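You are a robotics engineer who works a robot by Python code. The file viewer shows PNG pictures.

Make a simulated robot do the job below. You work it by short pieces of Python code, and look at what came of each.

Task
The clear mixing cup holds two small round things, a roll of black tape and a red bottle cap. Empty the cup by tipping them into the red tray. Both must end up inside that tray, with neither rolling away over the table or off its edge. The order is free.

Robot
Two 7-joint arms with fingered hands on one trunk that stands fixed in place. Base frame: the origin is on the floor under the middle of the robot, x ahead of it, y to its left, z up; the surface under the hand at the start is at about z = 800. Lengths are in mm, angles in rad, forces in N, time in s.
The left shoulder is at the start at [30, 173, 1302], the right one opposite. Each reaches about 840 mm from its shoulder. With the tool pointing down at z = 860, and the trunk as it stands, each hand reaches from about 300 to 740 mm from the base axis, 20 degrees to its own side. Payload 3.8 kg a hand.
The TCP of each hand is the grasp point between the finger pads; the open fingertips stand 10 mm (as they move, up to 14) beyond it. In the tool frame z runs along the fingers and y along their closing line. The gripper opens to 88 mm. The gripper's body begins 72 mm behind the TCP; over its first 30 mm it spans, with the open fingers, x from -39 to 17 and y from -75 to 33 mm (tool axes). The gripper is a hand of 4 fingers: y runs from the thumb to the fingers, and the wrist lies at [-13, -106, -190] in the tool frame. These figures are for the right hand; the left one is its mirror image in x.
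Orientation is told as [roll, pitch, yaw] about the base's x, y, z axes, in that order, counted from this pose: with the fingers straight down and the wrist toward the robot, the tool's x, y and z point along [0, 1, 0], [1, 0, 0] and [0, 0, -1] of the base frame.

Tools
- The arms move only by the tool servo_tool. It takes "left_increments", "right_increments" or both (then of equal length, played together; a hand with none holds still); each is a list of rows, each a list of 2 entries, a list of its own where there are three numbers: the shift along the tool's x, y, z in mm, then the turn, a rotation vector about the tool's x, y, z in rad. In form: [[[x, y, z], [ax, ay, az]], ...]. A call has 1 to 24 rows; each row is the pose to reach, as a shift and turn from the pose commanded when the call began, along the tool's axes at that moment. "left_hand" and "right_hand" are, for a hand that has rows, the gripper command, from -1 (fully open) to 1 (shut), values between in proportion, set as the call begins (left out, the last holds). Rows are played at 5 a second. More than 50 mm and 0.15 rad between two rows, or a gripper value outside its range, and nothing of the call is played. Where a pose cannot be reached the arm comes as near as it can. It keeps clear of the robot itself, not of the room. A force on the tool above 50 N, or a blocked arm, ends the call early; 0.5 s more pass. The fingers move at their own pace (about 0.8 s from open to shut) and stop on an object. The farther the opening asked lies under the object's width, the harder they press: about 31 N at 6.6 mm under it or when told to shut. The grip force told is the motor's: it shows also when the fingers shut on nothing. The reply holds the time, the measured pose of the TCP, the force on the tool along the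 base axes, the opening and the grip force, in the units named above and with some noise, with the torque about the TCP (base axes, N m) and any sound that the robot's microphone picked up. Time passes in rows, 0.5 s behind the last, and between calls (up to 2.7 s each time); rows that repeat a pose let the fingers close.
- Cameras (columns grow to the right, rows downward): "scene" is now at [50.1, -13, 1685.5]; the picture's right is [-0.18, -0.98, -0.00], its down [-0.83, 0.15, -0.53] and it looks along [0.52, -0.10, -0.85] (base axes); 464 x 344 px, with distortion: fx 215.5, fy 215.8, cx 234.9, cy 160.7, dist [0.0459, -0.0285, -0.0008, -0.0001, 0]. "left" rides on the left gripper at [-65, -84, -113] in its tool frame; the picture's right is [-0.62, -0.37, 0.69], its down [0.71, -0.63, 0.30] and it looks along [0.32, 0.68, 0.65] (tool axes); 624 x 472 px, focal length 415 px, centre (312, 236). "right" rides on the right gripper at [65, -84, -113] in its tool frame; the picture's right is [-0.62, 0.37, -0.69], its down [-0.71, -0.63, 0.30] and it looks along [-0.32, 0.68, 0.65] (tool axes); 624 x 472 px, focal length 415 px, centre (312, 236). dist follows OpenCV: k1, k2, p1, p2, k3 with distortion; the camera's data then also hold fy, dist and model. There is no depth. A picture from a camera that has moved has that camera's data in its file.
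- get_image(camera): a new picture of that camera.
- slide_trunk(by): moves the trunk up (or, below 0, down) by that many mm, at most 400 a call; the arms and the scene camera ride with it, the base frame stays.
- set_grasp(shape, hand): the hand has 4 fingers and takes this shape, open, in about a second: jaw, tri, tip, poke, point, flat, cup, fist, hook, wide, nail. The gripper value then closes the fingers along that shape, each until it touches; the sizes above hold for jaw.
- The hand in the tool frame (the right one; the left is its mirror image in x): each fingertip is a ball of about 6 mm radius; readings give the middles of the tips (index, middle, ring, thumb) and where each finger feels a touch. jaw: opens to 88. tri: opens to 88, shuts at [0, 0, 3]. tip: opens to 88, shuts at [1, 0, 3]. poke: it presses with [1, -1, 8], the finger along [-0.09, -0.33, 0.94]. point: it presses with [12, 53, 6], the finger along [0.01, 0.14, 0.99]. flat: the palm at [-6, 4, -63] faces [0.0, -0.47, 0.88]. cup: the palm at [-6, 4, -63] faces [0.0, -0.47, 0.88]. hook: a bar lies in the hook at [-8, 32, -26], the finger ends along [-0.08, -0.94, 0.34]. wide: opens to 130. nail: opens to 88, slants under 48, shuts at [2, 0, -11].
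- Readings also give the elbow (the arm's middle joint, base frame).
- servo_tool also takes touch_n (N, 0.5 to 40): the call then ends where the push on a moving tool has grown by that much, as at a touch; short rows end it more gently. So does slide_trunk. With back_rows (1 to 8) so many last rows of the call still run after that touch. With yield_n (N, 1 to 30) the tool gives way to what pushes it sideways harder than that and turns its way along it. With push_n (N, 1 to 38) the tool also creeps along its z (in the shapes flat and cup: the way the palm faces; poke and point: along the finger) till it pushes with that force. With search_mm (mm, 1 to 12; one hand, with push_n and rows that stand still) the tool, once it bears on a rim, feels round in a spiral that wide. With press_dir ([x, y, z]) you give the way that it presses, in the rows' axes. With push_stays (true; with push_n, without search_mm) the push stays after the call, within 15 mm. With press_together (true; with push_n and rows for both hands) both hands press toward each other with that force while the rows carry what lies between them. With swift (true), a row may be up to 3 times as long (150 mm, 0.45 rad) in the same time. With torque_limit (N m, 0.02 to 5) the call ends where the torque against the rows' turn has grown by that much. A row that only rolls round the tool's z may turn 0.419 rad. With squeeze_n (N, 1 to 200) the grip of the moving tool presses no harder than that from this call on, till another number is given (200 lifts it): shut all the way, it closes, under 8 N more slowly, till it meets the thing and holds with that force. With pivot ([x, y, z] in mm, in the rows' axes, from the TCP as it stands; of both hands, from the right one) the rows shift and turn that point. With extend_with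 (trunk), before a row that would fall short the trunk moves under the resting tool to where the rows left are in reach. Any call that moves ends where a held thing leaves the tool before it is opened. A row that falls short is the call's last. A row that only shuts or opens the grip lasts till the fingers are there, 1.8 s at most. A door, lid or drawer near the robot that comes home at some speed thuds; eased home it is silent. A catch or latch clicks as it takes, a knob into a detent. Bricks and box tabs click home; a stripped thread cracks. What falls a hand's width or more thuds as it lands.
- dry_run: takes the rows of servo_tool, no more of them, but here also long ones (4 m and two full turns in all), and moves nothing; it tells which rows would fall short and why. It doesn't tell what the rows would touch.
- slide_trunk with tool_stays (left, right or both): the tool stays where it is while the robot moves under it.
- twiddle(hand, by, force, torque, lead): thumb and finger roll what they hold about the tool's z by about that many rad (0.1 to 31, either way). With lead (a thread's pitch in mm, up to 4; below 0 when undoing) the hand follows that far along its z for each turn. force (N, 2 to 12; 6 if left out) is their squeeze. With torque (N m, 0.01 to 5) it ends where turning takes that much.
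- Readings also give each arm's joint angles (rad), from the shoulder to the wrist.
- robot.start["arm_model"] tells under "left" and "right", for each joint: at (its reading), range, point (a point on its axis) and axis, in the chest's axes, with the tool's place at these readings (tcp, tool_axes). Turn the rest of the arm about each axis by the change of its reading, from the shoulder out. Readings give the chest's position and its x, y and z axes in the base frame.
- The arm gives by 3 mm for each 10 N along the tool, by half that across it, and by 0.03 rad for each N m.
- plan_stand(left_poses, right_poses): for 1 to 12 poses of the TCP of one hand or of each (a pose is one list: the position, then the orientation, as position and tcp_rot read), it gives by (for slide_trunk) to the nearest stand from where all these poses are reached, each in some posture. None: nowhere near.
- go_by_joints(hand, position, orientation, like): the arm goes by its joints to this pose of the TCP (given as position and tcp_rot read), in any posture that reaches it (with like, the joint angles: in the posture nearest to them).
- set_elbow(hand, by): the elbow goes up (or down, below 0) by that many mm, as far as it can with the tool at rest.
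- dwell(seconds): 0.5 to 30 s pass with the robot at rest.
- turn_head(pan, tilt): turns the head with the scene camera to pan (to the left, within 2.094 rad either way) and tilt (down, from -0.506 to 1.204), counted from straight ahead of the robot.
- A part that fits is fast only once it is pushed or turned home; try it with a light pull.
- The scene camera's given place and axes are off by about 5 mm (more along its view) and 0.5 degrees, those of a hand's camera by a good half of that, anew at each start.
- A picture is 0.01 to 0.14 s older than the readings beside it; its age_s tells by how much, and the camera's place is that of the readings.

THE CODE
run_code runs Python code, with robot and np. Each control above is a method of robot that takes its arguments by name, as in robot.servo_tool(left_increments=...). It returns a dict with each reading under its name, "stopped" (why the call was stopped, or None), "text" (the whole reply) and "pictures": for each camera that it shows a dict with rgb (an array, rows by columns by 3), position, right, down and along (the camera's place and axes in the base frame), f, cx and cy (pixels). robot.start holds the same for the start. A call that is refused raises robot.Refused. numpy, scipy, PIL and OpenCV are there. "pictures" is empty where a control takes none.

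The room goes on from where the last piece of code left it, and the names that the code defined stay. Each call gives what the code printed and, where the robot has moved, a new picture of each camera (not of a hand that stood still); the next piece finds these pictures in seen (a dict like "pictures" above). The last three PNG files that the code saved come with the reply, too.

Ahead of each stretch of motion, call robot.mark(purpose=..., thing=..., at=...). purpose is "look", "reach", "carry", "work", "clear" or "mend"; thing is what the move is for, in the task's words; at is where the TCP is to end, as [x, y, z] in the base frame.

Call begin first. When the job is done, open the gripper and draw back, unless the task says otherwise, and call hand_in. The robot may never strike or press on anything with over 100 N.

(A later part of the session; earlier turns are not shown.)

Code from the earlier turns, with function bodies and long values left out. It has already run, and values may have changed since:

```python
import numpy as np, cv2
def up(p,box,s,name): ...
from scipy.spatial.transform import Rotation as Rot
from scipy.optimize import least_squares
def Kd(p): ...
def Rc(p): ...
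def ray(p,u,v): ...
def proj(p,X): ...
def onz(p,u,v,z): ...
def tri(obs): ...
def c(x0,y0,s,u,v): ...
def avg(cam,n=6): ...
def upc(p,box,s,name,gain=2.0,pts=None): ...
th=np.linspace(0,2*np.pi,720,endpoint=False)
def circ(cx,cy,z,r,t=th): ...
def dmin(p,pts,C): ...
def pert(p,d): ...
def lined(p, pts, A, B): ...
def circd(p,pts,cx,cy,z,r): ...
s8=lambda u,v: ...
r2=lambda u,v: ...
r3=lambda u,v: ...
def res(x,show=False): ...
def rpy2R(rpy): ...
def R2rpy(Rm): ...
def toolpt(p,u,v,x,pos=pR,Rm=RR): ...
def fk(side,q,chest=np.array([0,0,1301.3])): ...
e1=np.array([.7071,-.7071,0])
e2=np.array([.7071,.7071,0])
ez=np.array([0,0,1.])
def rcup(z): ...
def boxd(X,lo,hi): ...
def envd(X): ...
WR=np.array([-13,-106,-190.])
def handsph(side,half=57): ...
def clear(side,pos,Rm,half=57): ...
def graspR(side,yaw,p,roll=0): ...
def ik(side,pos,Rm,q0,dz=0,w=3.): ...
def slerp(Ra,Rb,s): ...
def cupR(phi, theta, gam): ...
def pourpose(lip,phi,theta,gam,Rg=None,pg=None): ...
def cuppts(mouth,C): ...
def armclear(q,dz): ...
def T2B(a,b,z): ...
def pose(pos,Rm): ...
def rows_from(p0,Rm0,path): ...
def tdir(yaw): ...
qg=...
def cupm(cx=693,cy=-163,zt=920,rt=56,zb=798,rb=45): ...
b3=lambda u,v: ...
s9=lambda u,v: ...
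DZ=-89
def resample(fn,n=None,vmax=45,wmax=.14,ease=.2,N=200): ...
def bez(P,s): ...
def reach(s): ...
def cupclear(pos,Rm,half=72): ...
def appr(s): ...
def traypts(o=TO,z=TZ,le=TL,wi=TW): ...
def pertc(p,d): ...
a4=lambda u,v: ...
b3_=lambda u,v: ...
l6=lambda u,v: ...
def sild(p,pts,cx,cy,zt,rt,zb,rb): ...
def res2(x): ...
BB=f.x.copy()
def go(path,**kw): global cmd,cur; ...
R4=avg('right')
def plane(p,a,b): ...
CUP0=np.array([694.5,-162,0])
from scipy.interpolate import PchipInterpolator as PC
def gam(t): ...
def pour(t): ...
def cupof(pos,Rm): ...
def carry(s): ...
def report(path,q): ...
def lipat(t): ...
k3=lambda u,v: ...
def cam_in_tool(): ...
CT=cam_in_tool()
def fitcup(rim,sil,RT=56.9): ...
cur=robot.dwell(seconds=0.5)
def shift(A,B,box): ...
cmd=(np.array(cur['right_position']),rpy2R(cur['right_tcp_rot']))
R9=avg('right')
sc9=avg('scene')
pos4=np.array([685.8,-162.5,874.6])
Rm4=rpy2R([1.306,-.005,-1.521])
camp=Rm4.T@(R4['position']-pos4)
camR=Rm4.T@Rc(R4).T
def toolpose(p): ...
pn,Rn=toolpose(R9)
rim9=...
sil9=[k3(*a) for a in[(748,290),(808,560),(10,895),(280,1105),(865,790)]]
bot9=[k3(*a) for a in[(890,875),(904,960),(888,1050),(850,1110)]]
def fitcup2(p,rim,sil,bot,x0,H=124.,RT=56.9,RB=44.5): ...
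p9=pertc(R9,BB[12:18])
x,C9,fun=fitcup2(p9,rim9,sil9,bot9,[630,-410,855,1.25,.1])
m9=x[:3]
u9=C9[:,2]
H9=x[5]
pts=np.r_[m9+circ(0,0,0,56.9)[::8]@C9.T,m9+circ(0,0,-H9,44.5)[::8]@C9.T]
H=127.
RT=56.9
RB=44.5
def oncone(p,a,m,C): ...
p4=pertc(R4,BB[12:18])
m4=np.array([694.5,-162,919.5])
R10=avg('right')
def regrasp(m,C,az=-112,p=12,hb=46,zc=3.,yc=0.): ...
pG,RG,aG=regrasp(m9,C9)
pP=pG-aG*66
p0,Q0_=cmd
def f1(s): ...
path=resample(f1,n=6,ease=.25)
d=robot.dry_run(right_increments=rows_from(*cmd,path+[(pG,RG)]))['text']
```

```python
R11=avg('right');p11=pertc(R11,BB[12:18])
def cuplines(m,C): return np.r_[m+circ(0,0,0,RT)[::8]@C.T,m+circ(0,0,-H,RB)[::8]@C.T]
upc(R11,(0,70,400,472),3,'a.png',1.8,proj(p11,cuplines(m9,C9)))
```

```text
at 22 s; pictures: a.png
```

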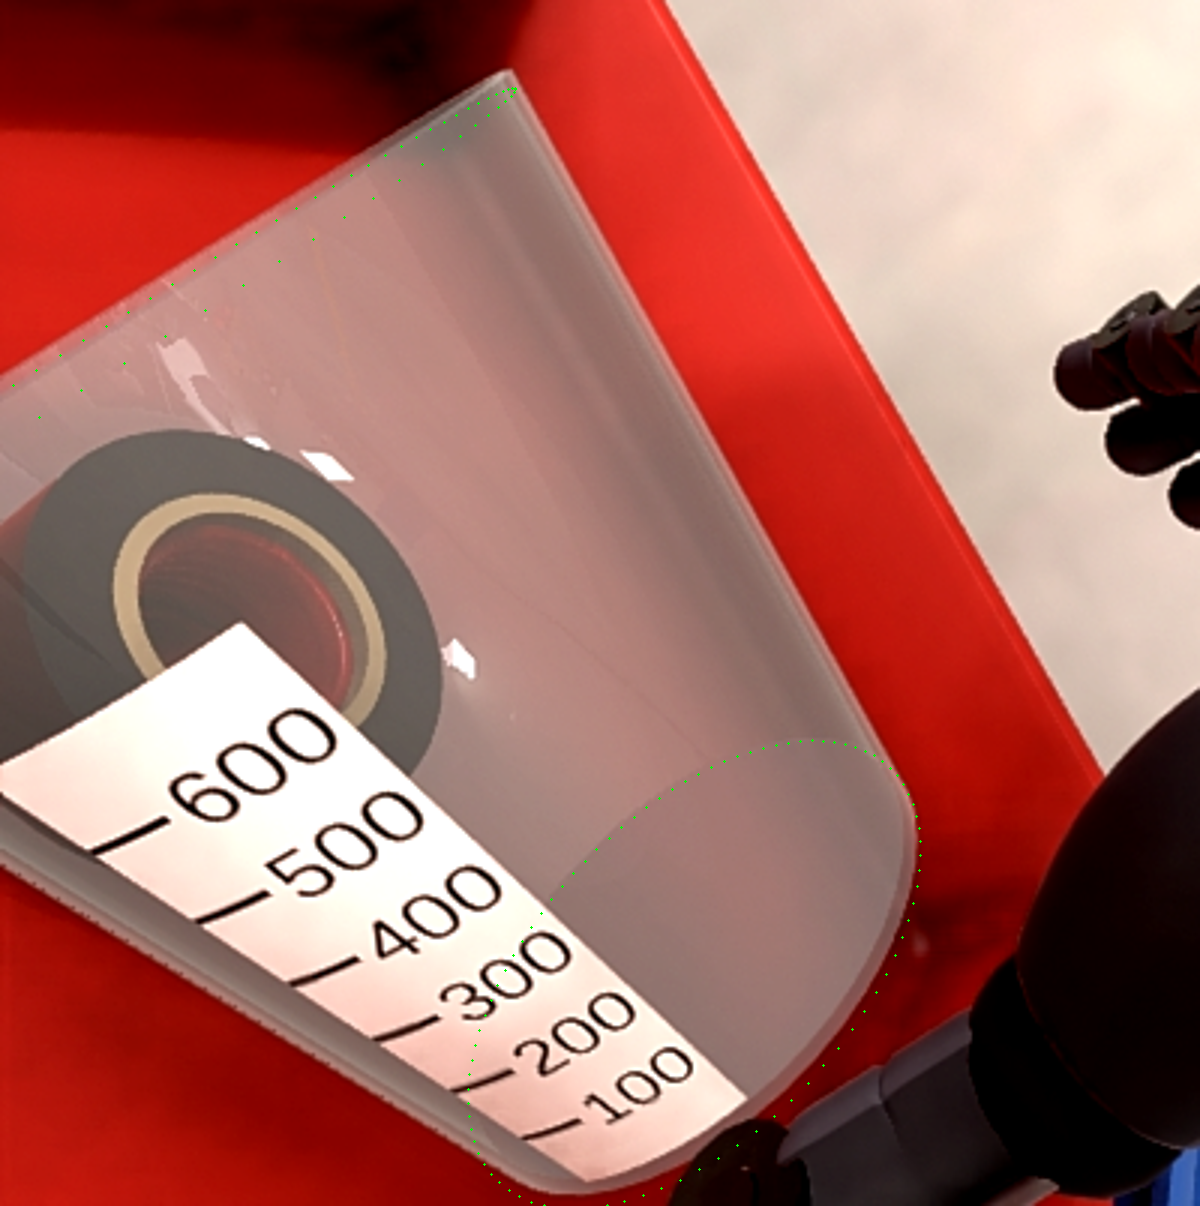

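```python
j3=lambda u,v:c(0,70,3,u,v)
x,C11,fun=fitcup2(p11,[j3(*a) for a in[(10,372),(160,278),(330,172),(450,100),(505,68)]],[j3(*a) for a in[(540,115),(700,415),(880,745),(10,873),(250,1025),(480,1165)]],[j3(*a) for a in[(916,830),(900,920),(850,1015),(770,1108),(650,1178),(560,1193)]],[*m9,1.18,.1],H=126.)
print(x[:3].round(1),np.degrees(x[3:5]).round(1),x[5],fun.round(1))
m11=x[:3];H=126.
pG,RG,aG=regrasp(m11,C11,zc=2.5,hb=45);print(pG.round(1),R2rpy(RG).round(3))
assert np.linalg.norm(m11-m9)<8
p0,Q0_=cmd
path=[(p0+(pG-p0)*s,slerp(Q0_,RG,s)) for s in np.linspace(0,1,14)[1:]]
go(path,touch_n=4)
```

```text
[ 643.4 -411.8  854.7] [67.2  5.5] 127.42456961629875 [-0.7 -0.5  0.1  0.2  0.5  1.2 -0.6 -1.4 -0.   0.5 -0.1 -0.4 -0.2  0.3  1.5 -0.2 -1.3  0.5]
[ 611.5 -485.5  849.2] [-0.105 -0.382 -0.437]
time: 24.8
right_position: [611.4, -484.7, 849.8]
right_tcp_rot: [-0.099, -0.376, -0.434]
right_ft_force: [-0.3, -0.3, 0.6]
right_moment: [0.01, 0.03, 0.02]
right_opening: 130.1
right_grasp_force: 0.1
right_shape: wide
right_fingertips: [[5.4, 70.0, -13.2], [-10.2, 71.5, -12.0], [-23.3, 71.7, -14.7], [0.5, -71.7, -12.6]]
right_joint angles: [0.571, 1.203, -0.058, 1.279, 0.098, -0.564, -0.433]
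right_elbow: [291.3, -362.8, 1231.1]
right joints allow a turn about the tool's z of: [1.571, -0.524]
trunk travel left (down, up): [-219.0, 371.0]
chest position: [0.6, -0.6, 1211.3]
chest axes: [[1.0, 0.0, -0.0003], [0.0, 1.0, 0.0002], [0.0003, -0.0002, 1.0]]
head pan, tilt: [-0.182, 1.009]
cmd [ 611.5 -485.5  849.2] [-0.105 -0.382 -0.437] stopped None
at 25 s; pictures: scene, right
```

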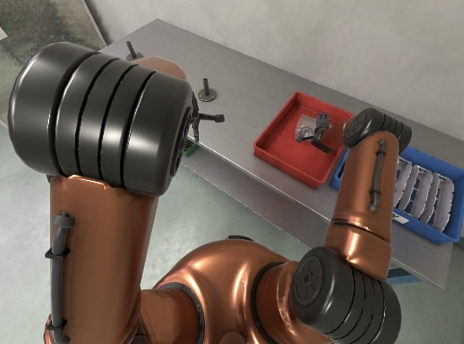

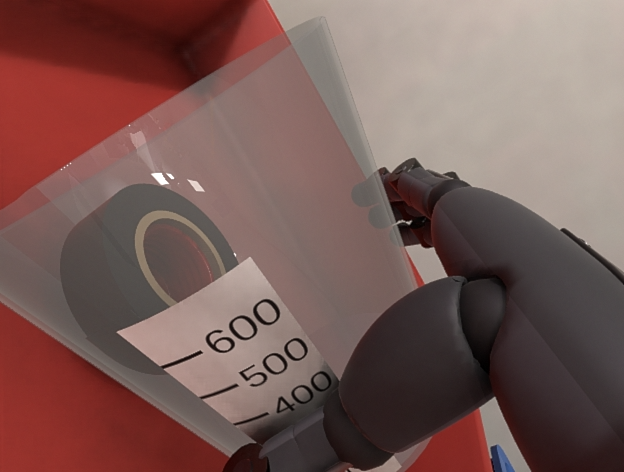

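```python
R12=avg('right')
go([cmd]*4,right_hand=1,squeeze_n=22)
R13=avg('right')
upc(R13,(0,0,460,472),2,'a.png',1.8,proj(pertc(R13,BB[12:18]),cuplines(m11,C11)))
```

```text
time: 27.3
right_position: [611.2, -485.9, 853.7]
right_tcp_rot: [-0.104, -0.388, -0.443]
right_ft_force: [-0.6, 1.2, 5.6]
right_mean force: [-0.04, 0.01, 1.81]
right_moment: [0.11, 0.05, 0.03]
right_opening: 89.4
right_grasp_force: 18.3
right_shape: wide
right_fingertips: [[5.5, 50.0, 2.2], [-8.8, 44.1, 3.9], [-23.2, 41.6, -0.6], [-0.2, -51.9, 0.2]]
right_touch: [[7.4, 36.0, -22.7], [-9.3, 38.7, 2.9], [-22.3, 38.3, 1.9], [-0.5, -47.8, -3.1]]
right_joint angles: [0.562, 1.199, -0.065, 1.286, 0.117, -0.581, -0.44]
right_elbow: [293.7, -362.2, 1234.0]
right joints allow a turn about the tool's z of: [1.571, -0.524]
trunk travel left (down, up): [-219.0, 371.0]
chest position: [-0.2, 0.1, 1212.5]
chest axes: [[1.0, -0.0001, 0.0003], [0.0001, 1.0, -0.0003], [-0.0003, 0.0003, 1.0]]
head pan, tilt: [-0.182, 1.009]
cmd [ 611.5 -485.5  849.2] [-0.105 -0.382 -0.437] stopped None
at 27 s; pictures: scene, right, a.png
```

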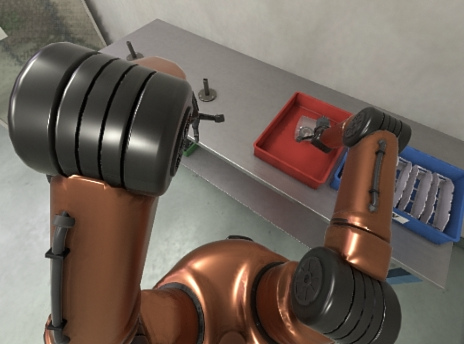

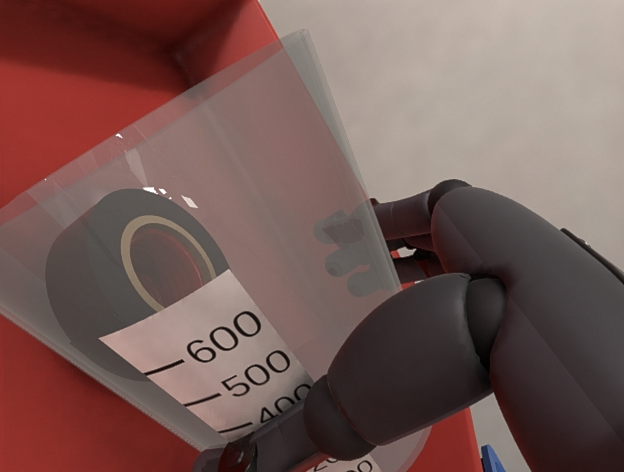

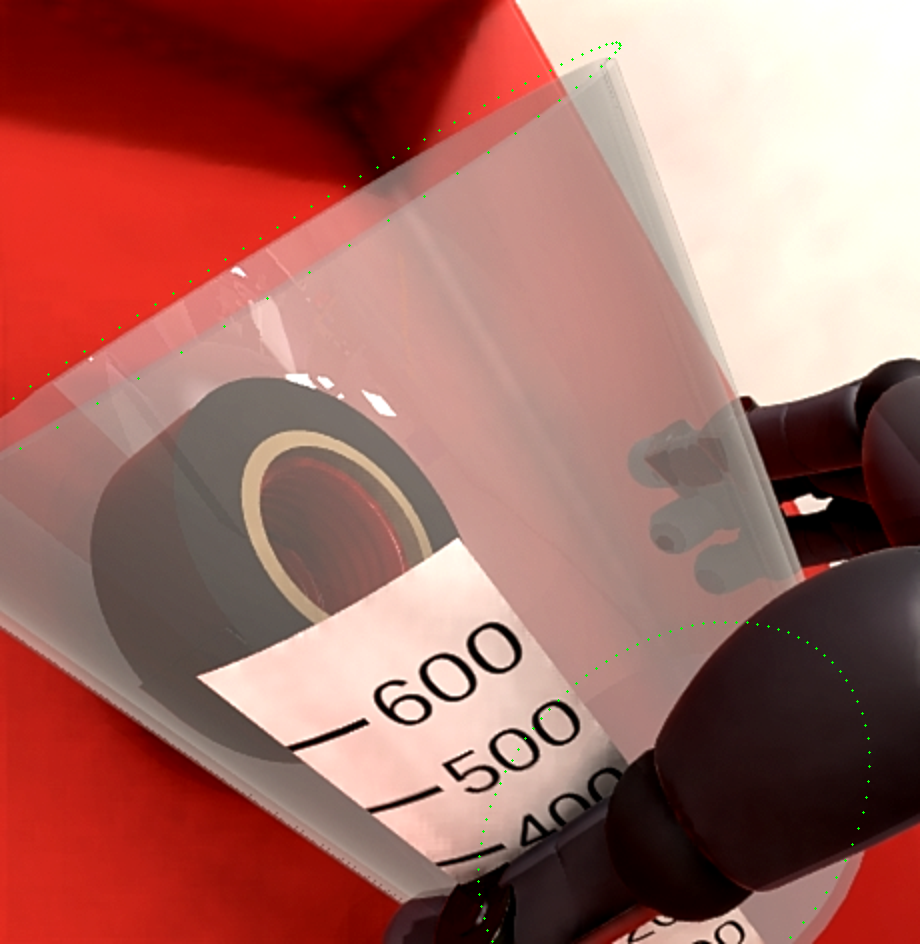

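```python
pm=np.array(cur['right_position']);Rm_=rpy2R(cur['right_tcp_rot'])
h2=lambda u,v:c(0,0,2,u,v)
x,C13,fun=fitcup2(pertc(R13,BB[12:18]),[h2(*a) for a in[(10,412),(200,285),(400,160),(560,72),(612,57),(500,146),(300,276),(20,446)]],[h2(*a) for a in[(632,100),(700,285),(795,560),(10,638),(200,775),(385,905)]],[h2(*a) for a in[(862,865),(850,905),(830,935)]],[*m11,1.17,.1],H=126.5)
print(x[:3].round(1),np.degrees(x[3:5]).round(1),x[5],fun.round(1))
m13=x[:3];mT=Rm_.T@(m13-pm);CTool=Rm_.T@C13;uT=CTool[:,2]
print('in tool',mT.round(1),uT.round(3),(mT-uT*mT[0]/uT[0]).round(1))
def cupof(pos,Q): return pos+Q@mT,Q@CTool
def cuppts(mo,C): return np.vstack([mo+circ(0,0,-h,RT-(RT-RB)*h/H,th[::30])@C.T for h in np.linspace(0,H,6)])
ZT=793.5
t0=90-np.degrees(x[4]);ax=C13[:,0];bdir=tdir(np.degrees(x[3]));lip0=m13-C13[:,1]*RT
def pour2(t):
    T=Rot.from_rotvec(ax*np.radians(t-t0)).as_matrix();C=T@C13
    lip=lip0+ez*float(PC([t0,90,100,115,130,145],[0,13,22,30,40,52])(t))-bdir*float(PC([t0,100,130,145],[0,6,24,32])(t))
    Q=C@CTool.T
    return lip+C[:,1]*RT-Q@mT,Q
angs=[85.5,87.5,90.5,94,97.5,101,104.5,108,111.5,115,118.5,122,125.5,128.5,130]
pathB=[pour2(t) for t in angs]
print(t0,lip0.round(1))
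report(pathB+[pour2(138),pour2(145)],np.array(cur['right_joint angles']))
print(robot.dry_run(right_increments=rows_from(*cmd,pathB+[pour2(138),pour2(145)]))['text'])
```

```text
[ 644.8 -413.2  853.2] [66.4  5.5] 134.41941736338097 [-2.  -0.2  1.5  1.2 -0.3  0.5 -0.1  0.1  1.2  0.5 -3.1 -1.7  0.1  1.  -1.5  1.3  1.   2.6]
in tool [79.7 -1.  -8.1] [ 0.979  0.008 -0.203] [ 0.  -1.6  8.4]
84.49129303178447 [ 646.9 -408.2  796.5]
[ 611. -485.  858.] tilt 86 hand 33.0 table 12 cup 2 table arm 74 [ 0.55  1.19 -0.08  1.3   0.14 -0.59 -0.46] 0.0
[ 612. -484.  866.] tilt 88 hand 41.0 table 12 cup 7 table arm 83 [ 0.51  1.17 -0.11  1.32  0.18 -0.6  -0.5 ] 0.0
[ 613. -482.  876.] tilt 90 hand 51.0 table 12 cup 13 table arm 96 [ 0.47  1.15 -0.15  1.35  0.25 -0.61 -0.55] 0.0
[ 614. -479.  885.] tilt 94 hand 59.0 table 12 cup 17 table arm 104 [ 0.42  1.15 -0.19  1.36  0.32 -0.63 -0.62] 0.0
[ 615. -477.  892.] tilt 98 hand 67.0 table 12 cup 19 table arm 107 [ 0.37  1.14 -0.23  1.38  0.39 -0.65 -0.68] 0.0
[ 617. -474.  898.] tilt 101 hand 73.0 table 12 cup 22 table arm 109 [ 0.32  1.15 -0.27  1.38  0.46 -0.67 -0.75] 0.0
[ 618. -471.  904.] tilt 105 hand 79.0 tf 25 cup 24 table arm 110 [ 0.28  1.15 -0.3   1.39  0.52 -0.69 -0.81] 0.0
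[ 619. -468.  909.] tilt 108 hand 77.0 tf 25 cup 25 table arm 111 [ 0.24  1.16 -0.33  1.39  0.58 -0.71 -0.88] 0.0
[ 620. -465.  914.] tilt 112 hand 75.0 tf 25 cup 27 table arm 110 [ 0.21  1.17 -0.35  1.38  0.64 -0.73 -0.95] 0.0
[ 622. -462.  919.] tilt 115 hand 72.0 tf 25 cup 29 table arm 110 [ 0.17  1.19 -0.38  1.38  0.7  -0.76 -1.01] 0.0
[ 623. -459.  924.] tilt 119 hand 70.0 tf 25 cup 31 table arm 108 [ 0.14  1.2  -0.4   1.37  0.75 -0.78 -1.08] 0.0
[ 625. -455.  928.] tilt 122 hand 67.0 tf 25 cup 33 table arm 107 [ 0.12  1.22 -0.41  1.36  0.79 -0.81 -1.14] 0.0
[ 626. -452.  933.] tilt 126 hand 65.0 tf 25 cup 36 table arm 105 [ 0.09  1.23 -0.43  1.35  0.84 -0.83 -1.21] 0.0
[ 627. -449.  936.] tilt 129 hand 63.0 tf 25 cup 38 table arm 102 [ 0.07  1.25 -0.44  1.34  0.87 -0.86 -1.26] 0.0
[ 628. -447.  938.] tilt 130 hand 61.0 tf 25 cup 39 table arm 101 [ 0.06  1.26 -0.45  1.33  0.89 -0.87 -1.29] 0.0
[ 632. -438.  945.] tilt 138 hand 55.0 tf 25 cup 45 table arm 92 [ 0.02  1.31 -0.47  1.29  0.96 -0.93 -1.43] 0.0
[ 636. -430.  951.] tilt 145 hand 50.0 tf 25 cup 49 tl arm 83 [-0.01  1.36 -0.49  1.24  1.02 -0.99 -1.55] 0.0
every row is in reach
right fingertips at the last pose, as now bent (base frame): [[686.0, -434.0, 957.0], [677.0, -440.0, 968.0], [672.0, -441.0, 982.0], [585.0, -425.0, 941.0]]
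at 27 s; pictures: scene
```

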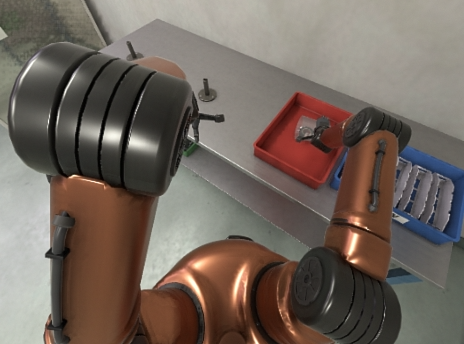

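```python
robot.mark(purpose="work",thing="tip the roll of black tape and the red bottle cap from the clear mixing cup into the red tray",at=[float(v) for v in pathB[-1][0].round()])
go(pathB)
if cur['stopped']: cmd=(np.array(cur['right_position']),rpy2R(cur['right_tcp_rot']))
```

```text
time: 30.7
right_position: [629.1, -446.6, 938.2]
right_tcp_rot: [-0.944, -0.295, -0.151]
right_ft_force: [0.2, -0.1, 0.1]
right_moment: [0.0, 0.01, -0.01]
right_opening: 80.1
right_grasp_force: 22.2
right_shape: wide
right_fingertips: [[5.5, 50.0, 2.2], [-8.8, 44.1, 3.9], [-22.7, 42.2, 0.2], [0.1, -48.9, -0.2]]
right_touch: [[7.5, 37.4, -22.1], [-8.4, 39.9, 4.5], [-22.4, 38.9, 1.5], [1.2, -42.5, -11.8]]
right_joint angles: [0.051, 1.26, -0.461, 1.333, 0.895, -0.866, -1.279]
right_elbow: [345.3, -229.6, 1264.4]
right joints allow a turn about the tool's z of: [1.047, -1.745]
trunk travel left (down, up): [-219.0, 371.0]
chest position: [1.0, -0.1, 1210.8]
chest axes: [[1.0, 0.0, -0.0004], [0.0, 1.0, 0.0001], [0.0004, -0.0001, 1.0]]
head pan, tilt: [-0.182, 1.009]
cmd [ 628.2 -447.1  937.6] [-0.943 -0.289 -0.148] stopped None
at 31 s; pictures: scene, right
```

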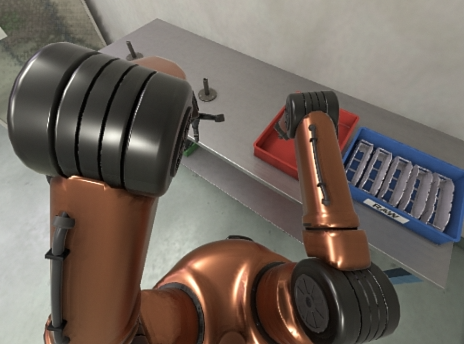

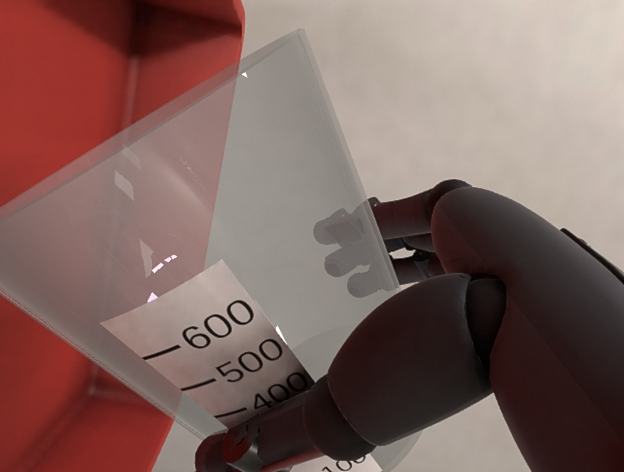

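```python
R14=avg('right');p14=pertc(R14,BB[12:18]);sc14=avg('scene')
pm=np.array(cur['right_position']);Rm_=rpy2R(cur['right_tcp_rot'])
mo,C=cupof(pm,Rm_);lip=mo-C[:,1]*RT
print('lip',lip.round(),proj(p14,lip),proj(p14,[lip[0],lip[1],798]))
upc(R14,(0,0,460,472),2,'a.png',1.8,proj(p14,cuplines(mo,C)))
upc(sc14,(240,80,370,190),8,'c.png',1.3)
```

```text
lip [ 639. -430.  837.] [[ -1.38344292 211.29098701]] [[-128.21508127  186.21502006]]
at 31 s; pictures: a.png, c.png
```

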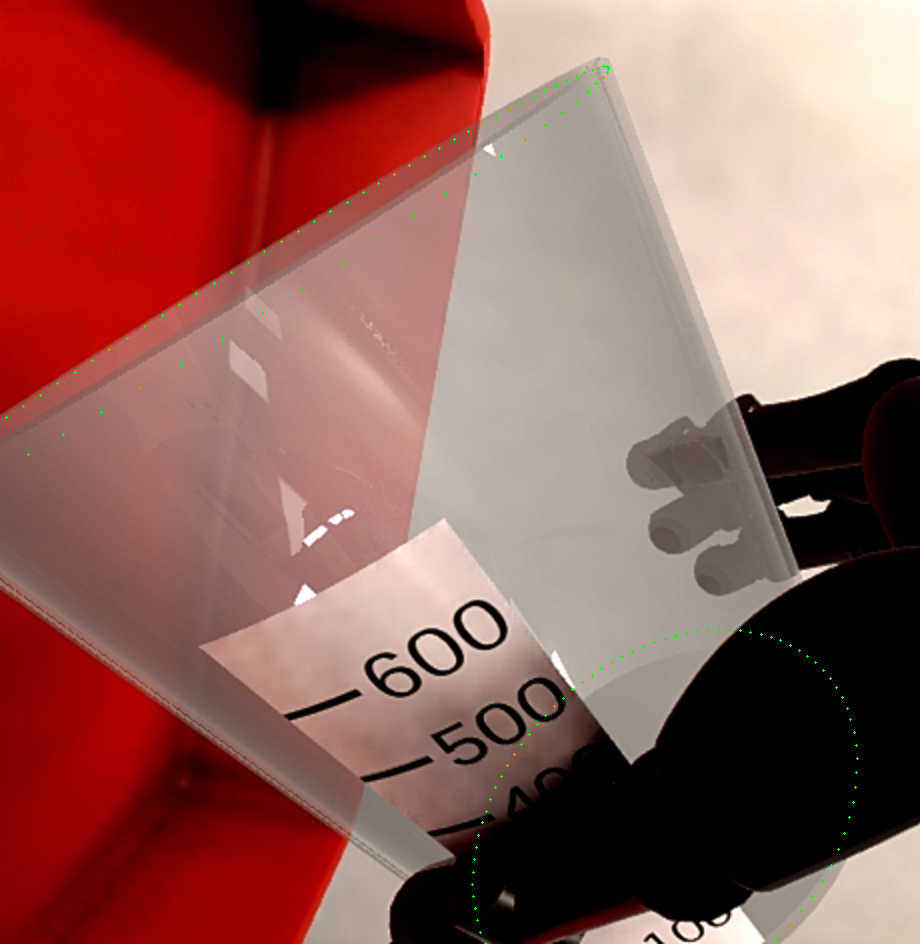

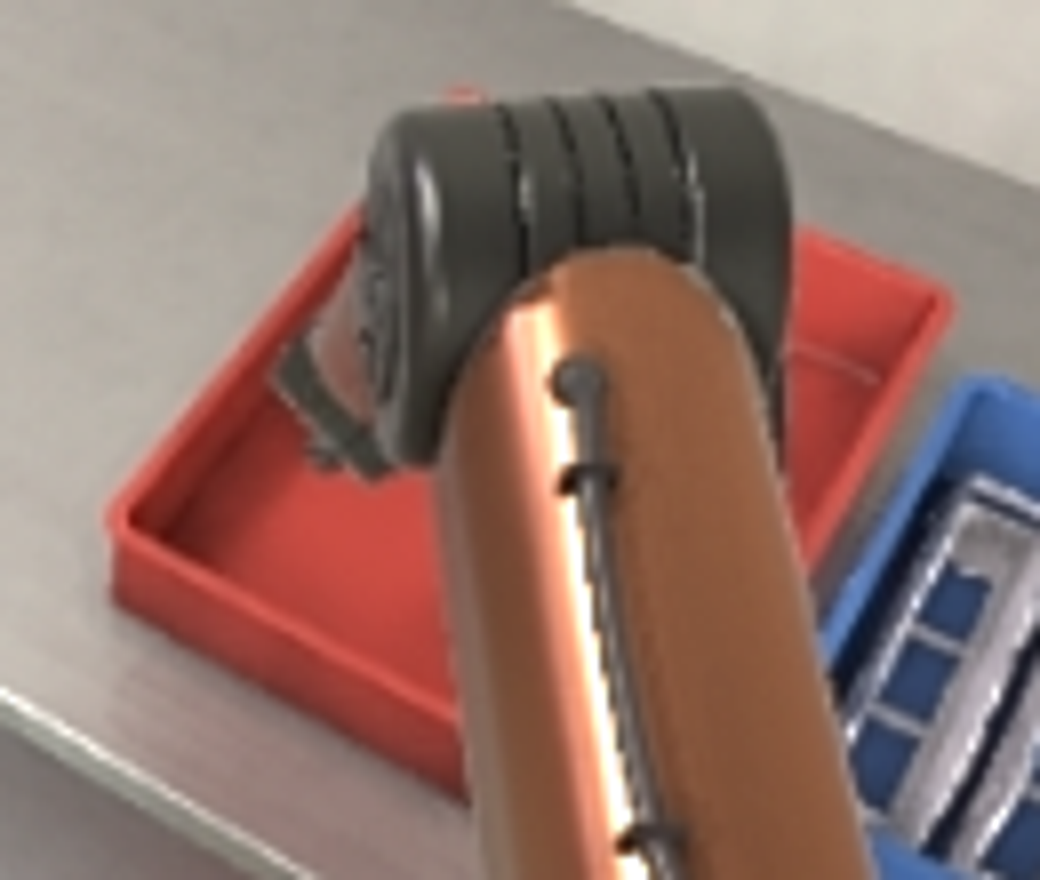

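```python
def fit_in_tool(rim,sil,bot,m0,C0):
    def fr(x): return Rot.from_rotvec(C0@np.array([x[3],x[4],0])).as_matrix()@C0
    def dd(C,m,pts,h,r_):
        Q=proj(CT,m+circ(0,0,-h,r_,np.linspace(0,2*np.pi,1440))@C.T);out=[]
        for a in pts:
            d=Q-np.array(a);i=np.argmin((d**2).sum(1));t=Q[(i+1)%1439]-Q[i-1];t/=np.linalg.norm(t);out.append(d[i,0]*t[1]-d[i,1]*t[0])
        return out
    def r(x):
        C=fr(x);q=dict(CT);q['position']=C.T@(CT['position']-x[:3])
        for k in('right','down','along'): q[k]=C.T@CT[k]
        return np.r_[dd(C,x[:3],rim,0,RT-.5),sild(q,sil,0,0,0,RT,-H,RB),np.array(dd(C,x[:3],bot,H,RB))*.4]
    f=least_squares(r,[*m0,0.001,0.001],x_scale=[1,1,1,.01,.01],jac='3-point',diff_step=None)
    return f.x[:3],fr(f.x),f.fun
mT2,CT2,fun=fit_in_tool([h2(*a) for a in[(10,408),(200,288),(400,163),(560,74),(603,57),(500,131),(300,254),(20,430)]],[h2(*a) for a in[(628,100),(700,285),(797,560),(10,594),(200,735),(400,873)]],[h2(*a) for a in[(843,870),(820,908),(785,940)]],mT,CTool)
print(mT2.round(1),CT2[:,2].round(3),(mT2-CT2[:,2]*mT2[0]/CT2[0,2]).round(1),fun.round(1))
lab=np.array([oncone(CT,h2(*a),mT2,CT2)[0] for a in[(200,646),(445,519)]]);zaz=np.degrees(np.arctan2(CT2[2,1],CT2[2,0]))
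print('label az',lab,'tool z az',zaz,'label minus z',lab.mean()-zaz)
mT,CTool=mT2,CT2
def placepose(cxy,yaw,lift=0):
    C=Rot.from_rotvec(ez*np.radians(yaw-zaz)).as_matrix();Q=C@CTool.T
    return np.array([cxy[0],cxy[1],ZT+H+lift])-Q@mT,Q
for off in(0,10,15):
    for yaw in(-5,0,5,10):
        p,Q=placepose(CUP0+e2*off,yaw)
        s=handsph('right',72);X=p+s[:,:3]@Q.T;d,n=envd(X);d=d-s[:,3]
        dt=min(dd for dd,nn in zip(d,n) if nn!='table')
        q,e=ik('right',p,Q,qg,DZ)
        print(off,yaw,p.round(),'low',(X[:,2]-s[:,3]).min().round(),(X[:,2]-s[:,3]).argmin(),'tray',round(dt),q.round(2),round(e,1),'label turn',round(lab.mean()-zaz+yaw-132.3),'wrist',(p+Q@WR).round(),round((p+Q@WR)@e1))
```

```text
[79.8  3.4 -6.5] [ 0.982  0.017 -0.19 ] [0. 2. 9.] [ 1.1  0.6  1.6 -0.2  0.   0.9 -1.3  1.  -1.4 -0.4 -3.2 -1.6 -0.5 -2.1  3.2  3.8  3.2]
label az [-6.6 26.8] tool z az -112.48527996018646 label minus z 122.58527996018645
0 -5 [ 686. -159.  840.] low 807.0 8 tray 18 [ 0.3   2.04  0.85  0.69 -0.09 -1.4   0.47] 0.2 label turn -15 wrist [506. -37. 861.] 385
0 0 [ 686. -160.  840.] low 807.0 8 tray 18 [ 0.41  2.01  0.87  0.83 -0.21 -1.38  0.44] 0.1 label turn -10 wrist [496. -54. 861.] 389
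0 5 [ 686. -161.  840.] low 807.0 8 tray 18 [ 0.47  1.97  0.82  0.93 -0.25 -1.33  0.45] 0.1 label turn -5 wrist [488. -72. 861.] 396
0 10 [ 685. -162.  840.] low 807.0 8 tray 13 [ 0.53  1.93  0.79  1.01 -0.3  -1.28  0.47] 0.1 label turn 0 wrist [481. -90. 861.] 404
10 -5 [ 693. -152.  840.] low 807.0 8 tray 28 [ 0.21  2.04  0.74  0.58  0.06 -1.35  0.51] 0.3 label turn -15 wrist [514. -30. 861.] 385
10 0 [ 693. -153.  840.] low 807.0 8 tray 28 [ 0.36  2.03  0.88  0.75 -0.19 -1.34  0.45] 0.1 label turn -10 wrist [503. -47. 861.] 389
10 5 [ 693. -154.  840.] low 807.0 8 tray 28 [ 0.43  1.99  0.84  0.87 -0.24 -1.31  0.45] 0.1 label turn -5 wrist [495. -65. 861.] 396
10 10 [ 693. -154.  840.] low 807.0 8 tray 26 [ 0.49  1.95  0.8   0.95 -0.29 -1.26  0.47] 0.1 label turn 0 wrist [488. -83. 861.] 404
15 -5 [ 697. -149.  840.] low 807.0 8 tray 35 [ 0.15  2.04  0.64  0.52  0.18 -1.31  0.54] 0.7 label turn -15 wrist [517. -27. 861.] 385
15 0 [ 696. -149.  840.] low 807.0 8 tray 35 [ 0.33  2.04  0.87  0.71 -0.17 -1.32  0.46] 0.1 label turn -10 wrist [507. -44. 861.] 389
15 5 [ 696. -150.  840.] low 807.0 8 tray 36 [ 0.41  2.    0.85  0.83 -0.24 -1.29  0.46] 0.1 label turn -5 wrist [498. -61. 861.] 396
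15 10 [ 696. -151.  840.] low 807.0 8 tray 31 [ 0.47  1.96  0.8   0.92 -0.29 -1.24  0.47] 0.1 label turn 0 wrist [491. -80. 861.] 404
at 31 s; pictures: none, as the robot has not moved
```

```python
pE,QE=placepose(CUP0+e2*9,7)
p0,Q0_=cmd
def back(s):
    return bez([p0,p0+[0,-10,55],pE+[-50,-150,175],pE+[0,5,165],pE+ez*10],s),slerp(Q0_,QE,float(PC([0,.35,.78,1],[0,.5,1,1])(s)))
pathC=resample(back,n=24,vmax=32,wmax=.13,ease=.14)
report(pathC,np.array(cur['right_joint angles']))
pp=[cmd]+pathC
print(max(np.linalg.norm(a[0]-b[0]) for a,b in zip(pp,pp[1:])),max(Rot.from_matrix(a[1]@b[1].T).magnitude() for a,b in zip(pp,pp[1:])))
print(robot.dry_run(right_increments=rows_from(*cmd,pathC[1:]+[(pE-ez*6,QE)]))['text'])
```

```text
[ 628. -447.  939.] tilt 129 hand 63.0 tf 25 cup 41 table arm 103 [ 0.06  1.25 -0.46  1.34  0.89 -0.86 -1.26] 0.0
[ 628. -447.  943.] tilt 126 hand 69.0 tf 25 cup 46 table arm 109 [ 0.07  1.23 -0.44  1.36  0.86 -0.85 -1.2 ] 0.0
[ 628. -447.  949.] tilt 120 hand 78.0 tf 25 cup 56 table arm 119 [ 0.08  1.19 -0.41  1.39  0.82 -0.85 -1.1 ] 0.0
[ 629. -443.  956.] tilt 113 hand 91.0 tf 25 cup 63 tl arm 130 [ 0.1   1.14 -0.37  1.44  0.77 -0.85 -0.97] 0.0
[ 630. -437.  963.] tilt 105 hand 102.0 tl 25 cup 60 tl arm 140 [ 0.13  1.09 -0.33  1.48  0.72 -0.86 -0.84] 0.0
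[ 631. -428.  969.] tilt 98 hand 113.0 tl 25 cup 53 tl arm 147 [ 0.15  1.05 -0.28  1.52  0.67 -0.87 -0.72] 0.0
[ 633. -417.  975.] tilt 90 hand 124.0 tl 25 cup 52 tl arm 153 [ 0.17  1.02 -0.23  1.56  0.63 -0.89 -0.59] 0.0
[ 635. -404.  981.] tilt 82 hand 124.0 tl 12 cup 60 tl arm 156 [ 0.2   1.   -0.18  1.6   0.59 -0.91 -0.46] 0.0
[ 637. -389.  985.] tilt 74 hand 114.0 tl 12 cup 74 tl arm 158 [ 0.22  0.98 -0.13  1.63  0.56 -0.94 -0.34] 0.0
[ 640. -371.  989.] tilt 67 hand 104.0 tl 12 cup 80 tl arm 157 [ 0.23  0.98 -0.08  1.66  0.53 -0.98 -0.21] 0.0
[ 643. -353.  991.] tilt 59 hand 97.0 tl 12 cup 80 tl arm 155 [ 0.25  0.98 -0.03  1.68  0.5  -1.03 -0.09] 0.0
[ 647. -336.  992.] tilt 51 hand 92.0 tl 12 cup 71 tl arm 151 [ 0.27  1.    0.02  1.69  0.47 -1.08  0.03] 0.0
[ 650. -318.  992.] tilt 43 hand 92.0 tl 12 cup 59 tl arm 145 [ 0.29  1.02  0.07  1.7   0.44 -1.13  0.16] 0.0
[ 654. -301.  991.] tilt 35 hand 94.0 tl 12 cup 55 tl arm 138 [ 0.3   1.05  0.12  1.7   0.41 -1.18  0.28] 0.0
[ 658. -283.  989.] tilt 28 hand 96.0 tl 12 cup 56 tl arm 131 [ 0.31  1.1   0.16  1.68  0.39 -1.24  0.39] 0.0
[ 662. -265.  986.] tilt 20 hand 101.0 tl 12 cup 64 tl arm 122 [ 0.32  1.15  0.21  1.66  0.36 -1.29  0.5 ] 0.0
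[ 667. -244.  980.] tilt 12 hand 87.0 tl 8 cup 66 tl arm 113 [ 0.32  1.22  0.25  1.62  0.33 -1.35  0.61] 0.0
[ 673. -219.  970.] tilt 4 hand 70.0 tl 8 cup 56 tl arm 104 [ 0.3   1.31  0.29  1.54  0.31 -1.4   0.71] 0.0
[ 680. -192.  951.] tilt 0 hand 51.0 tl 9 cup 46 tl arm 95 [ 0.27  1.42  0.31  1.44  0.3  -1.42  0.76] 0.0
[ 686. -171.  925.] tilt 0 hand 32.0 tl 11 cup 50 tl arm 88 [ 0.24  1.52  0.31  1.32  0.3  -1.41  0.76] 0.0
[ 690. -159.  894.] tilt 0 hand 21.0 tl 11 cup 51 table arm 74 [ 0.22  1.63  0.3   1.18  0.29 -1.38  0.76] 0.0
[ 692. -155.  870.] tilt 0 hand 23.0 tl 11 cup 26 table arm 53 [ 0.21  1.72  0.29  1.06  0.28 -1.35  0.77] 0.0
[ 692. -155.  855.] tilt 0 hand 24.0 tl 11 cup 11 table arm 40 [ 0.21  1.77  0.28  0.99  0.27 -1.32  0.77] 0.0
[ 692. -155.  850.] tilt 0 hand 19.0 table 8 cup 6 table arm 36 [ 0.21  1.79  0.28  0.96  0.27 -1.31  0.78] 0.0
33.75715954655809 0.1375083203490436
every row is in reach
right fingertips at the last pose, as now bent (base frame): [[702.0, -203.0, 840.0], [700.0, -198.0, 826.0], [695.0, -197.0, 813.0], [687.0, -106.0, 834.0]]
at 31 s; pictures: scene
```

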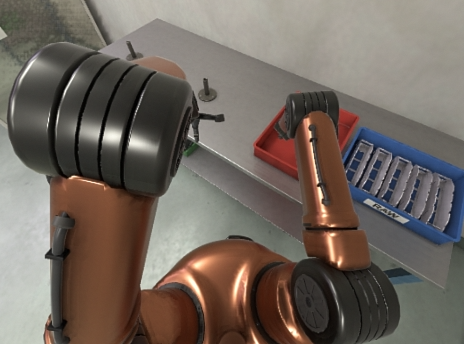

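```python
def back(s):
    return bez([p0,p0+[0,-10,55],pE+[-50,-150,175],pE+[0,5,165],pE+ez*14],s),slerp(Q0_,QE,float(PC([0,.35,.78,1],[0,.5,1,1])(s)))
pathC=resample(back,n=24,vmax=32,wmax=.13,ease=.14)
robot.mark(purpose="carry",thing="clear mixing cup",at=[float(v) for v in pE.round()])
go(pathC)
if cur['stopped']: cmd=(np.array(cur['right_position']),rpy2R(cur['right_tcp_rot']))
sc15=avg('scene');R15=avg('right')
upc(sc15,(205,80,365,200),7,'c.png',1.3)
```

```text
time: 35.8
right_position: [692.5, -154.5, 854.6]
right_tcp_rot: [1.38, -0.018, -1.443]
right_ft_force: [0.1, -1.0, -1.1]
right_moment: [0.0, 0.0, -0.01]
right_opening: 80.2
right_grasp_force: 22.4
right_shape: wide
right_fingertips: [[4.6, 48.6, 1.9], [-9.3, 42.2, 5.1], [-22.7, 42.2, 0.2], [-0.8, -47.5, 1.9]]
right_touch: [[7.7, 36.1, -21.9], [-8.4, 39.6, 3.4], [-22.8, 37.7, 1.2], [1.5, -43.9, -11.4]]
right_joint angles: [0.199, 1.759, 0.272, 0.998, 0.279, -1.325, 0.78]
right_elbow: [334.9, -188.1, 1105.4]
right joints allow a turn about the tool's z of: [2.094, -1.047]
trunk travel left (down, up): [-219.0, 371.0]
chest position: [0.7, -1.4, 1209.8]
chest axes: [[1.0, 0.0, -0.0003], [0.0, 1.0, 0.0001], [0.0003, -0.0001, 1.0]]
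head pan, tilt: [-0.182, 1.009]
cmd [ 691.9 -154.7  853.8] [ 1.38  -0.017 -1.445] stopped None
at 36 s; pictures: scene, right, c.png
```

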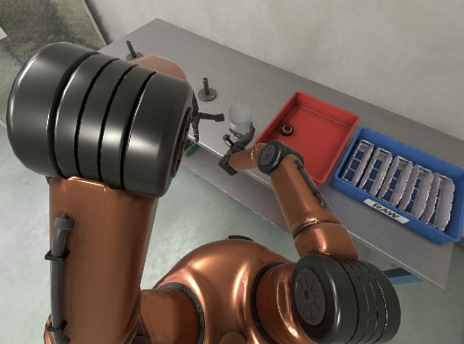

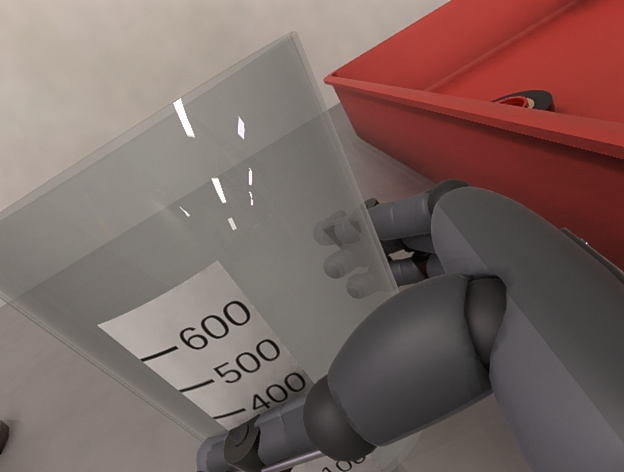

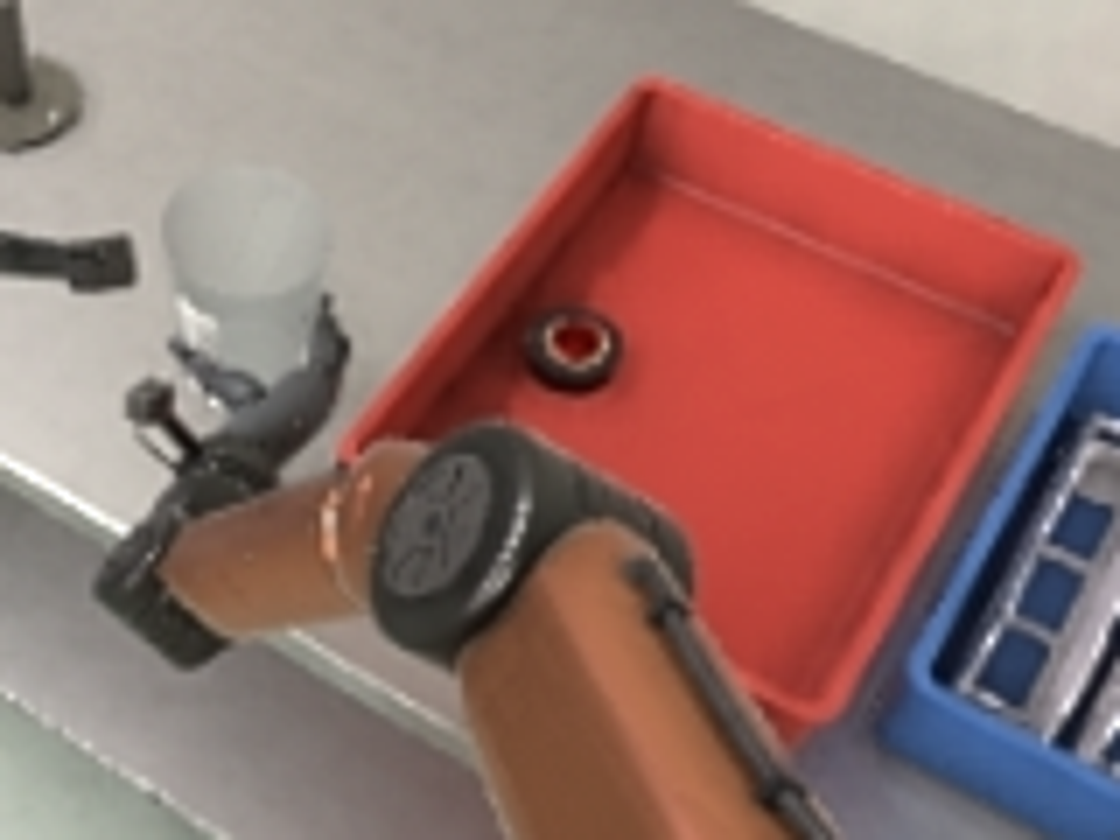

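```python
p0,Q0_=cmd
path=[(p0-ez*d,Q0_) for d in(4,8,10.5,12.5,14.5,16.5,18.5,20.5,22)]
go(path,touch_n=2.5)
if cur['stopped']: cmd=(np.array(cur['right_position']),rpy2R(cur['right_tcp_rot']))
```

```text
time: 37.5
right_position: [693.2, -155.3, 842.4]
right_tcp_rot: [1.378, -0.019, -1.443]
right_ft_force: [-0.1, 0.0, -0.1]
right_moment: [-0.01, -0.02, 0.02]
right_opening: 80.1
right_grasp_force: 21.8
right_shape: wide
right_fingertips: [[4.6, 48.6, 1.9], [-9.3, 42.2, 5.1], [-22.2, 40.9, 0.5], [0.3, -47.5, 1.0]]
right_touch: [[6.3, 36.6, -21.8], [-9.1, 40.2, 4.5], [-23.2, 38.2, 2.5], [1.6, -43.8, -10.2]]
right_joint angles: [0.197, 1.803, 0.267, 0.932, 0.274, -1.299, 0.784]
right_elbow: [332.1, -184.2, 1090.3]
right joints allow a turn about the tool's z of: [2.094, -0.873]
trunk travel left (down, up): [-217.0, 373.0]
chest position: [0.5, -1.3, 1209.8]
chest axes: [[1.0, 0.0, -0.0002], [0.0, 1.0, 0.0], [0.0002, 0.0, 1.0]]
head pan, tilt: [-0.182, 1.009]
stopped in row 6 (right hand): the force on the tool changed by as much as was asked; the commanded pose now lies on the row's line, as far along as the tool got
cmd [ 691.9 -154.7  831.8] [ 1.38  -0.017 -1.445] stopped stopped in row 6 (right hand): the force on the tool changed by as much as was asked; the commanded pose now lies on the row's line, as far along as the tool got
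at 38 s; pictures: scene, right
```

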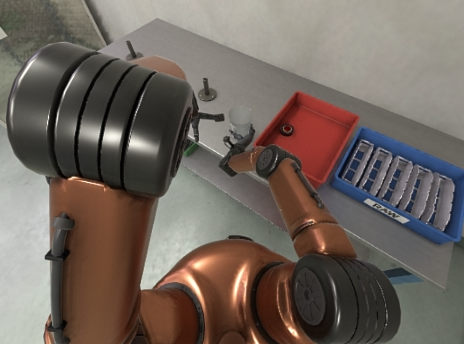

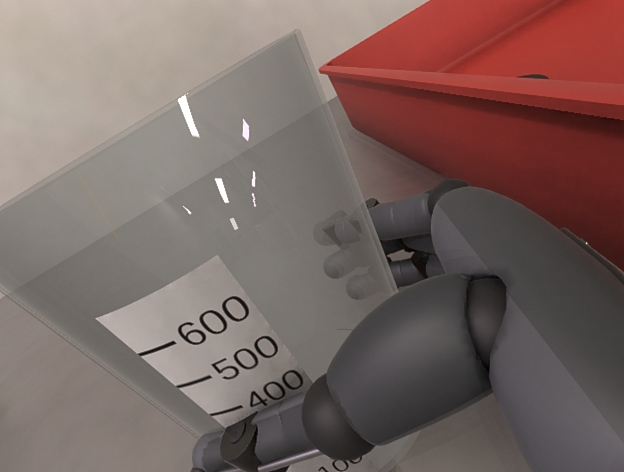

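```python
p0=np.array([692.3,-154.9,842.2]);Q0_=QE;cmd=(p0,Q0_)
print(robot.dry_run(right_increments=[[[0,0,0],[0,0,0]]])['text'],(p0+np.array(cur['right_fingertips'])@Q0_.T).round())
mo,C=cupof(np.array(cur['right_position']),rpy2R(cur['right_tcp_rot']));print(mo.round(1))
CUP=np.array([mo[0],mo[1],0]);ZRIM=921.
Rend=graspR('right',8,22);bk=-tdir(5)
def out(s): return bez([p0,p0+bk*16+ez*22,p0+bk*14+ez*85+[0,4,0],p0+bk*115+ez*135],s),slerp(Q0_,Rend,float(PC([0,.3,1],[0,.1,1])(s)))
pathD=resample(out,n=10,ease=.25)
for p,Q in pathD: print(p.round(),*clear('right',p,Q,72),cupclear(p,Q))
print(robot.dry_run(right_increments=rows_from(*cmd,pathD))['text'])
```

```text
every row is in reach
right fingertips at the last pose, as now bent (base frame): [[702.0, -203.0, 848.0], [701.0, -197.0, 832.0], [695.0, -196.0, 820.0], [688.0, -107.0, 842.0]] [[ 701. -203.  847.]
 [ 701. -197.  833.]
 [ 694. -196.  821.]
 [ 687. -108.  842.]]
[ 702.3 -156.   922. ]
[ 690. -155.  846.] 16.0 table 8 (10, np.int64(2))
[ 684. -155.  860.] 17.0 tl 11 (12, np.int64(2))
[ 676. -155.  882.] 11.0 tl 11 (12, np.int64(0))
[ 664. -156.  903.] 12.0 tl 10 (14, np.int64(0))
[ 650. -157.  923.] 24.0 tl 9 (21, np.int64(0))
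[ 633. -158.  941.] 38.0 tl 8 (36, np.int64(4))
[ 614. -160.  956.] 53.0 tl 8 (55, np.int64(8))
[ 595. -163.  968.] 66.0 tl 8 (74, np.int64(8))
[ 582. -164.  975.] 75.0 tl 8 (87, np.int64(8))
[ 578. -165.  977.] 78.0 tl 8 (92, np.int64(8))
every row is in reach
right fingertips at the last pose, as now bent (base frame): [[588.0, -212.0, 981.0], [585.0, -207.0, 966.0], [576.0, -206.0, 956.0], [573.0, -117.0, 978.0]]
at 38 s; pictures: scene
```

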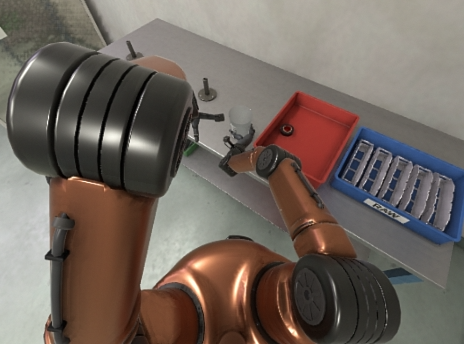

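```python
def out(s): return bez([p0,p0+bk*12+ez*24+[0,2,0],p0+bk*10+ez*90+[0,5,0],p0+bk*120+ez*140],s),slerp(Q0_,Rend,float(PC([0,.3,1],[0,.1,1])(s)))
pathD=resample(out,n=10,ease=.25)
print([(clear('right',p,Q,72)[0],cupclear(p,Q)[0]) for p,Q in pathD])
robot.mark(purpose="clear",thing="clear mixing cup",at=[float(v) for v in pathD[-1][0].round()])
go([cmd]*3+pathD,right_hand=-1)
sc16=avg('scene');R16=avg('right');L16=avg('left')
upc(sc16,(205,80,365,200),7,'c.png',1.3)
upc(L16,(444,0,624,170),5,'b.png',2,proj(pertc(L16,BB[6:12]),cupm(694.5,-162,919.5,56.6,794,44.4)))
```

```text
[(np.float64(17.0), 9), (np.float64(19.0), 10), (np.float64(14.0), 10), (np.float64(17.0), 12), (np.float64(29.0), 22), (np.float64(44.0), 38), (np.float64(58.0), 57), (np.float64(72.0), 79), (np.float64(81.0), 93), (np.float64(84.0), 98)]
time: 41.4
right_position: [573.9, -165.1, 982.2]
right_tcp_rot: [1.187, 0.001, -1.438]
right_ft_force: [-0.7, 0.2, -0.8]
right_moment: [0.01, -0.03, 0.02]
right_opening: 128.4
right_grasp_force: 0.1
right_shape: wide
right_fingertips: [[4.9, 71.0, -12.3], [-9.9, 71.2, -10.7], [-22.2, 72.1, -13.6], [-0.5, -70.5, -13.5]]
right_joint angles: [0.269, 1.182, 0.377, 1.988, 0.497, -1.627, 0.731]
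right_elbow: [331.8, -272.9, 1273.6]
right joints allow a turn about the tool's z of: [4.014, -5.934]
trunk travel left (down, up): [-217.0, 373.0]
chest position: [0.7, -1.4, 1209.8]
chest axes: [[1.0, 0.0, -0.0003], [0.0, 1.0, 0.0001], [0.0003, -0.0001, 1.0]]
head pan, tilt: [-0.182, 1.009]
cmd [ 572.8 -165.4  982.2] [ 1.187  0.    -1.431] stopped None
at 41 s; pictures: scene, right, c.png, b.png
```

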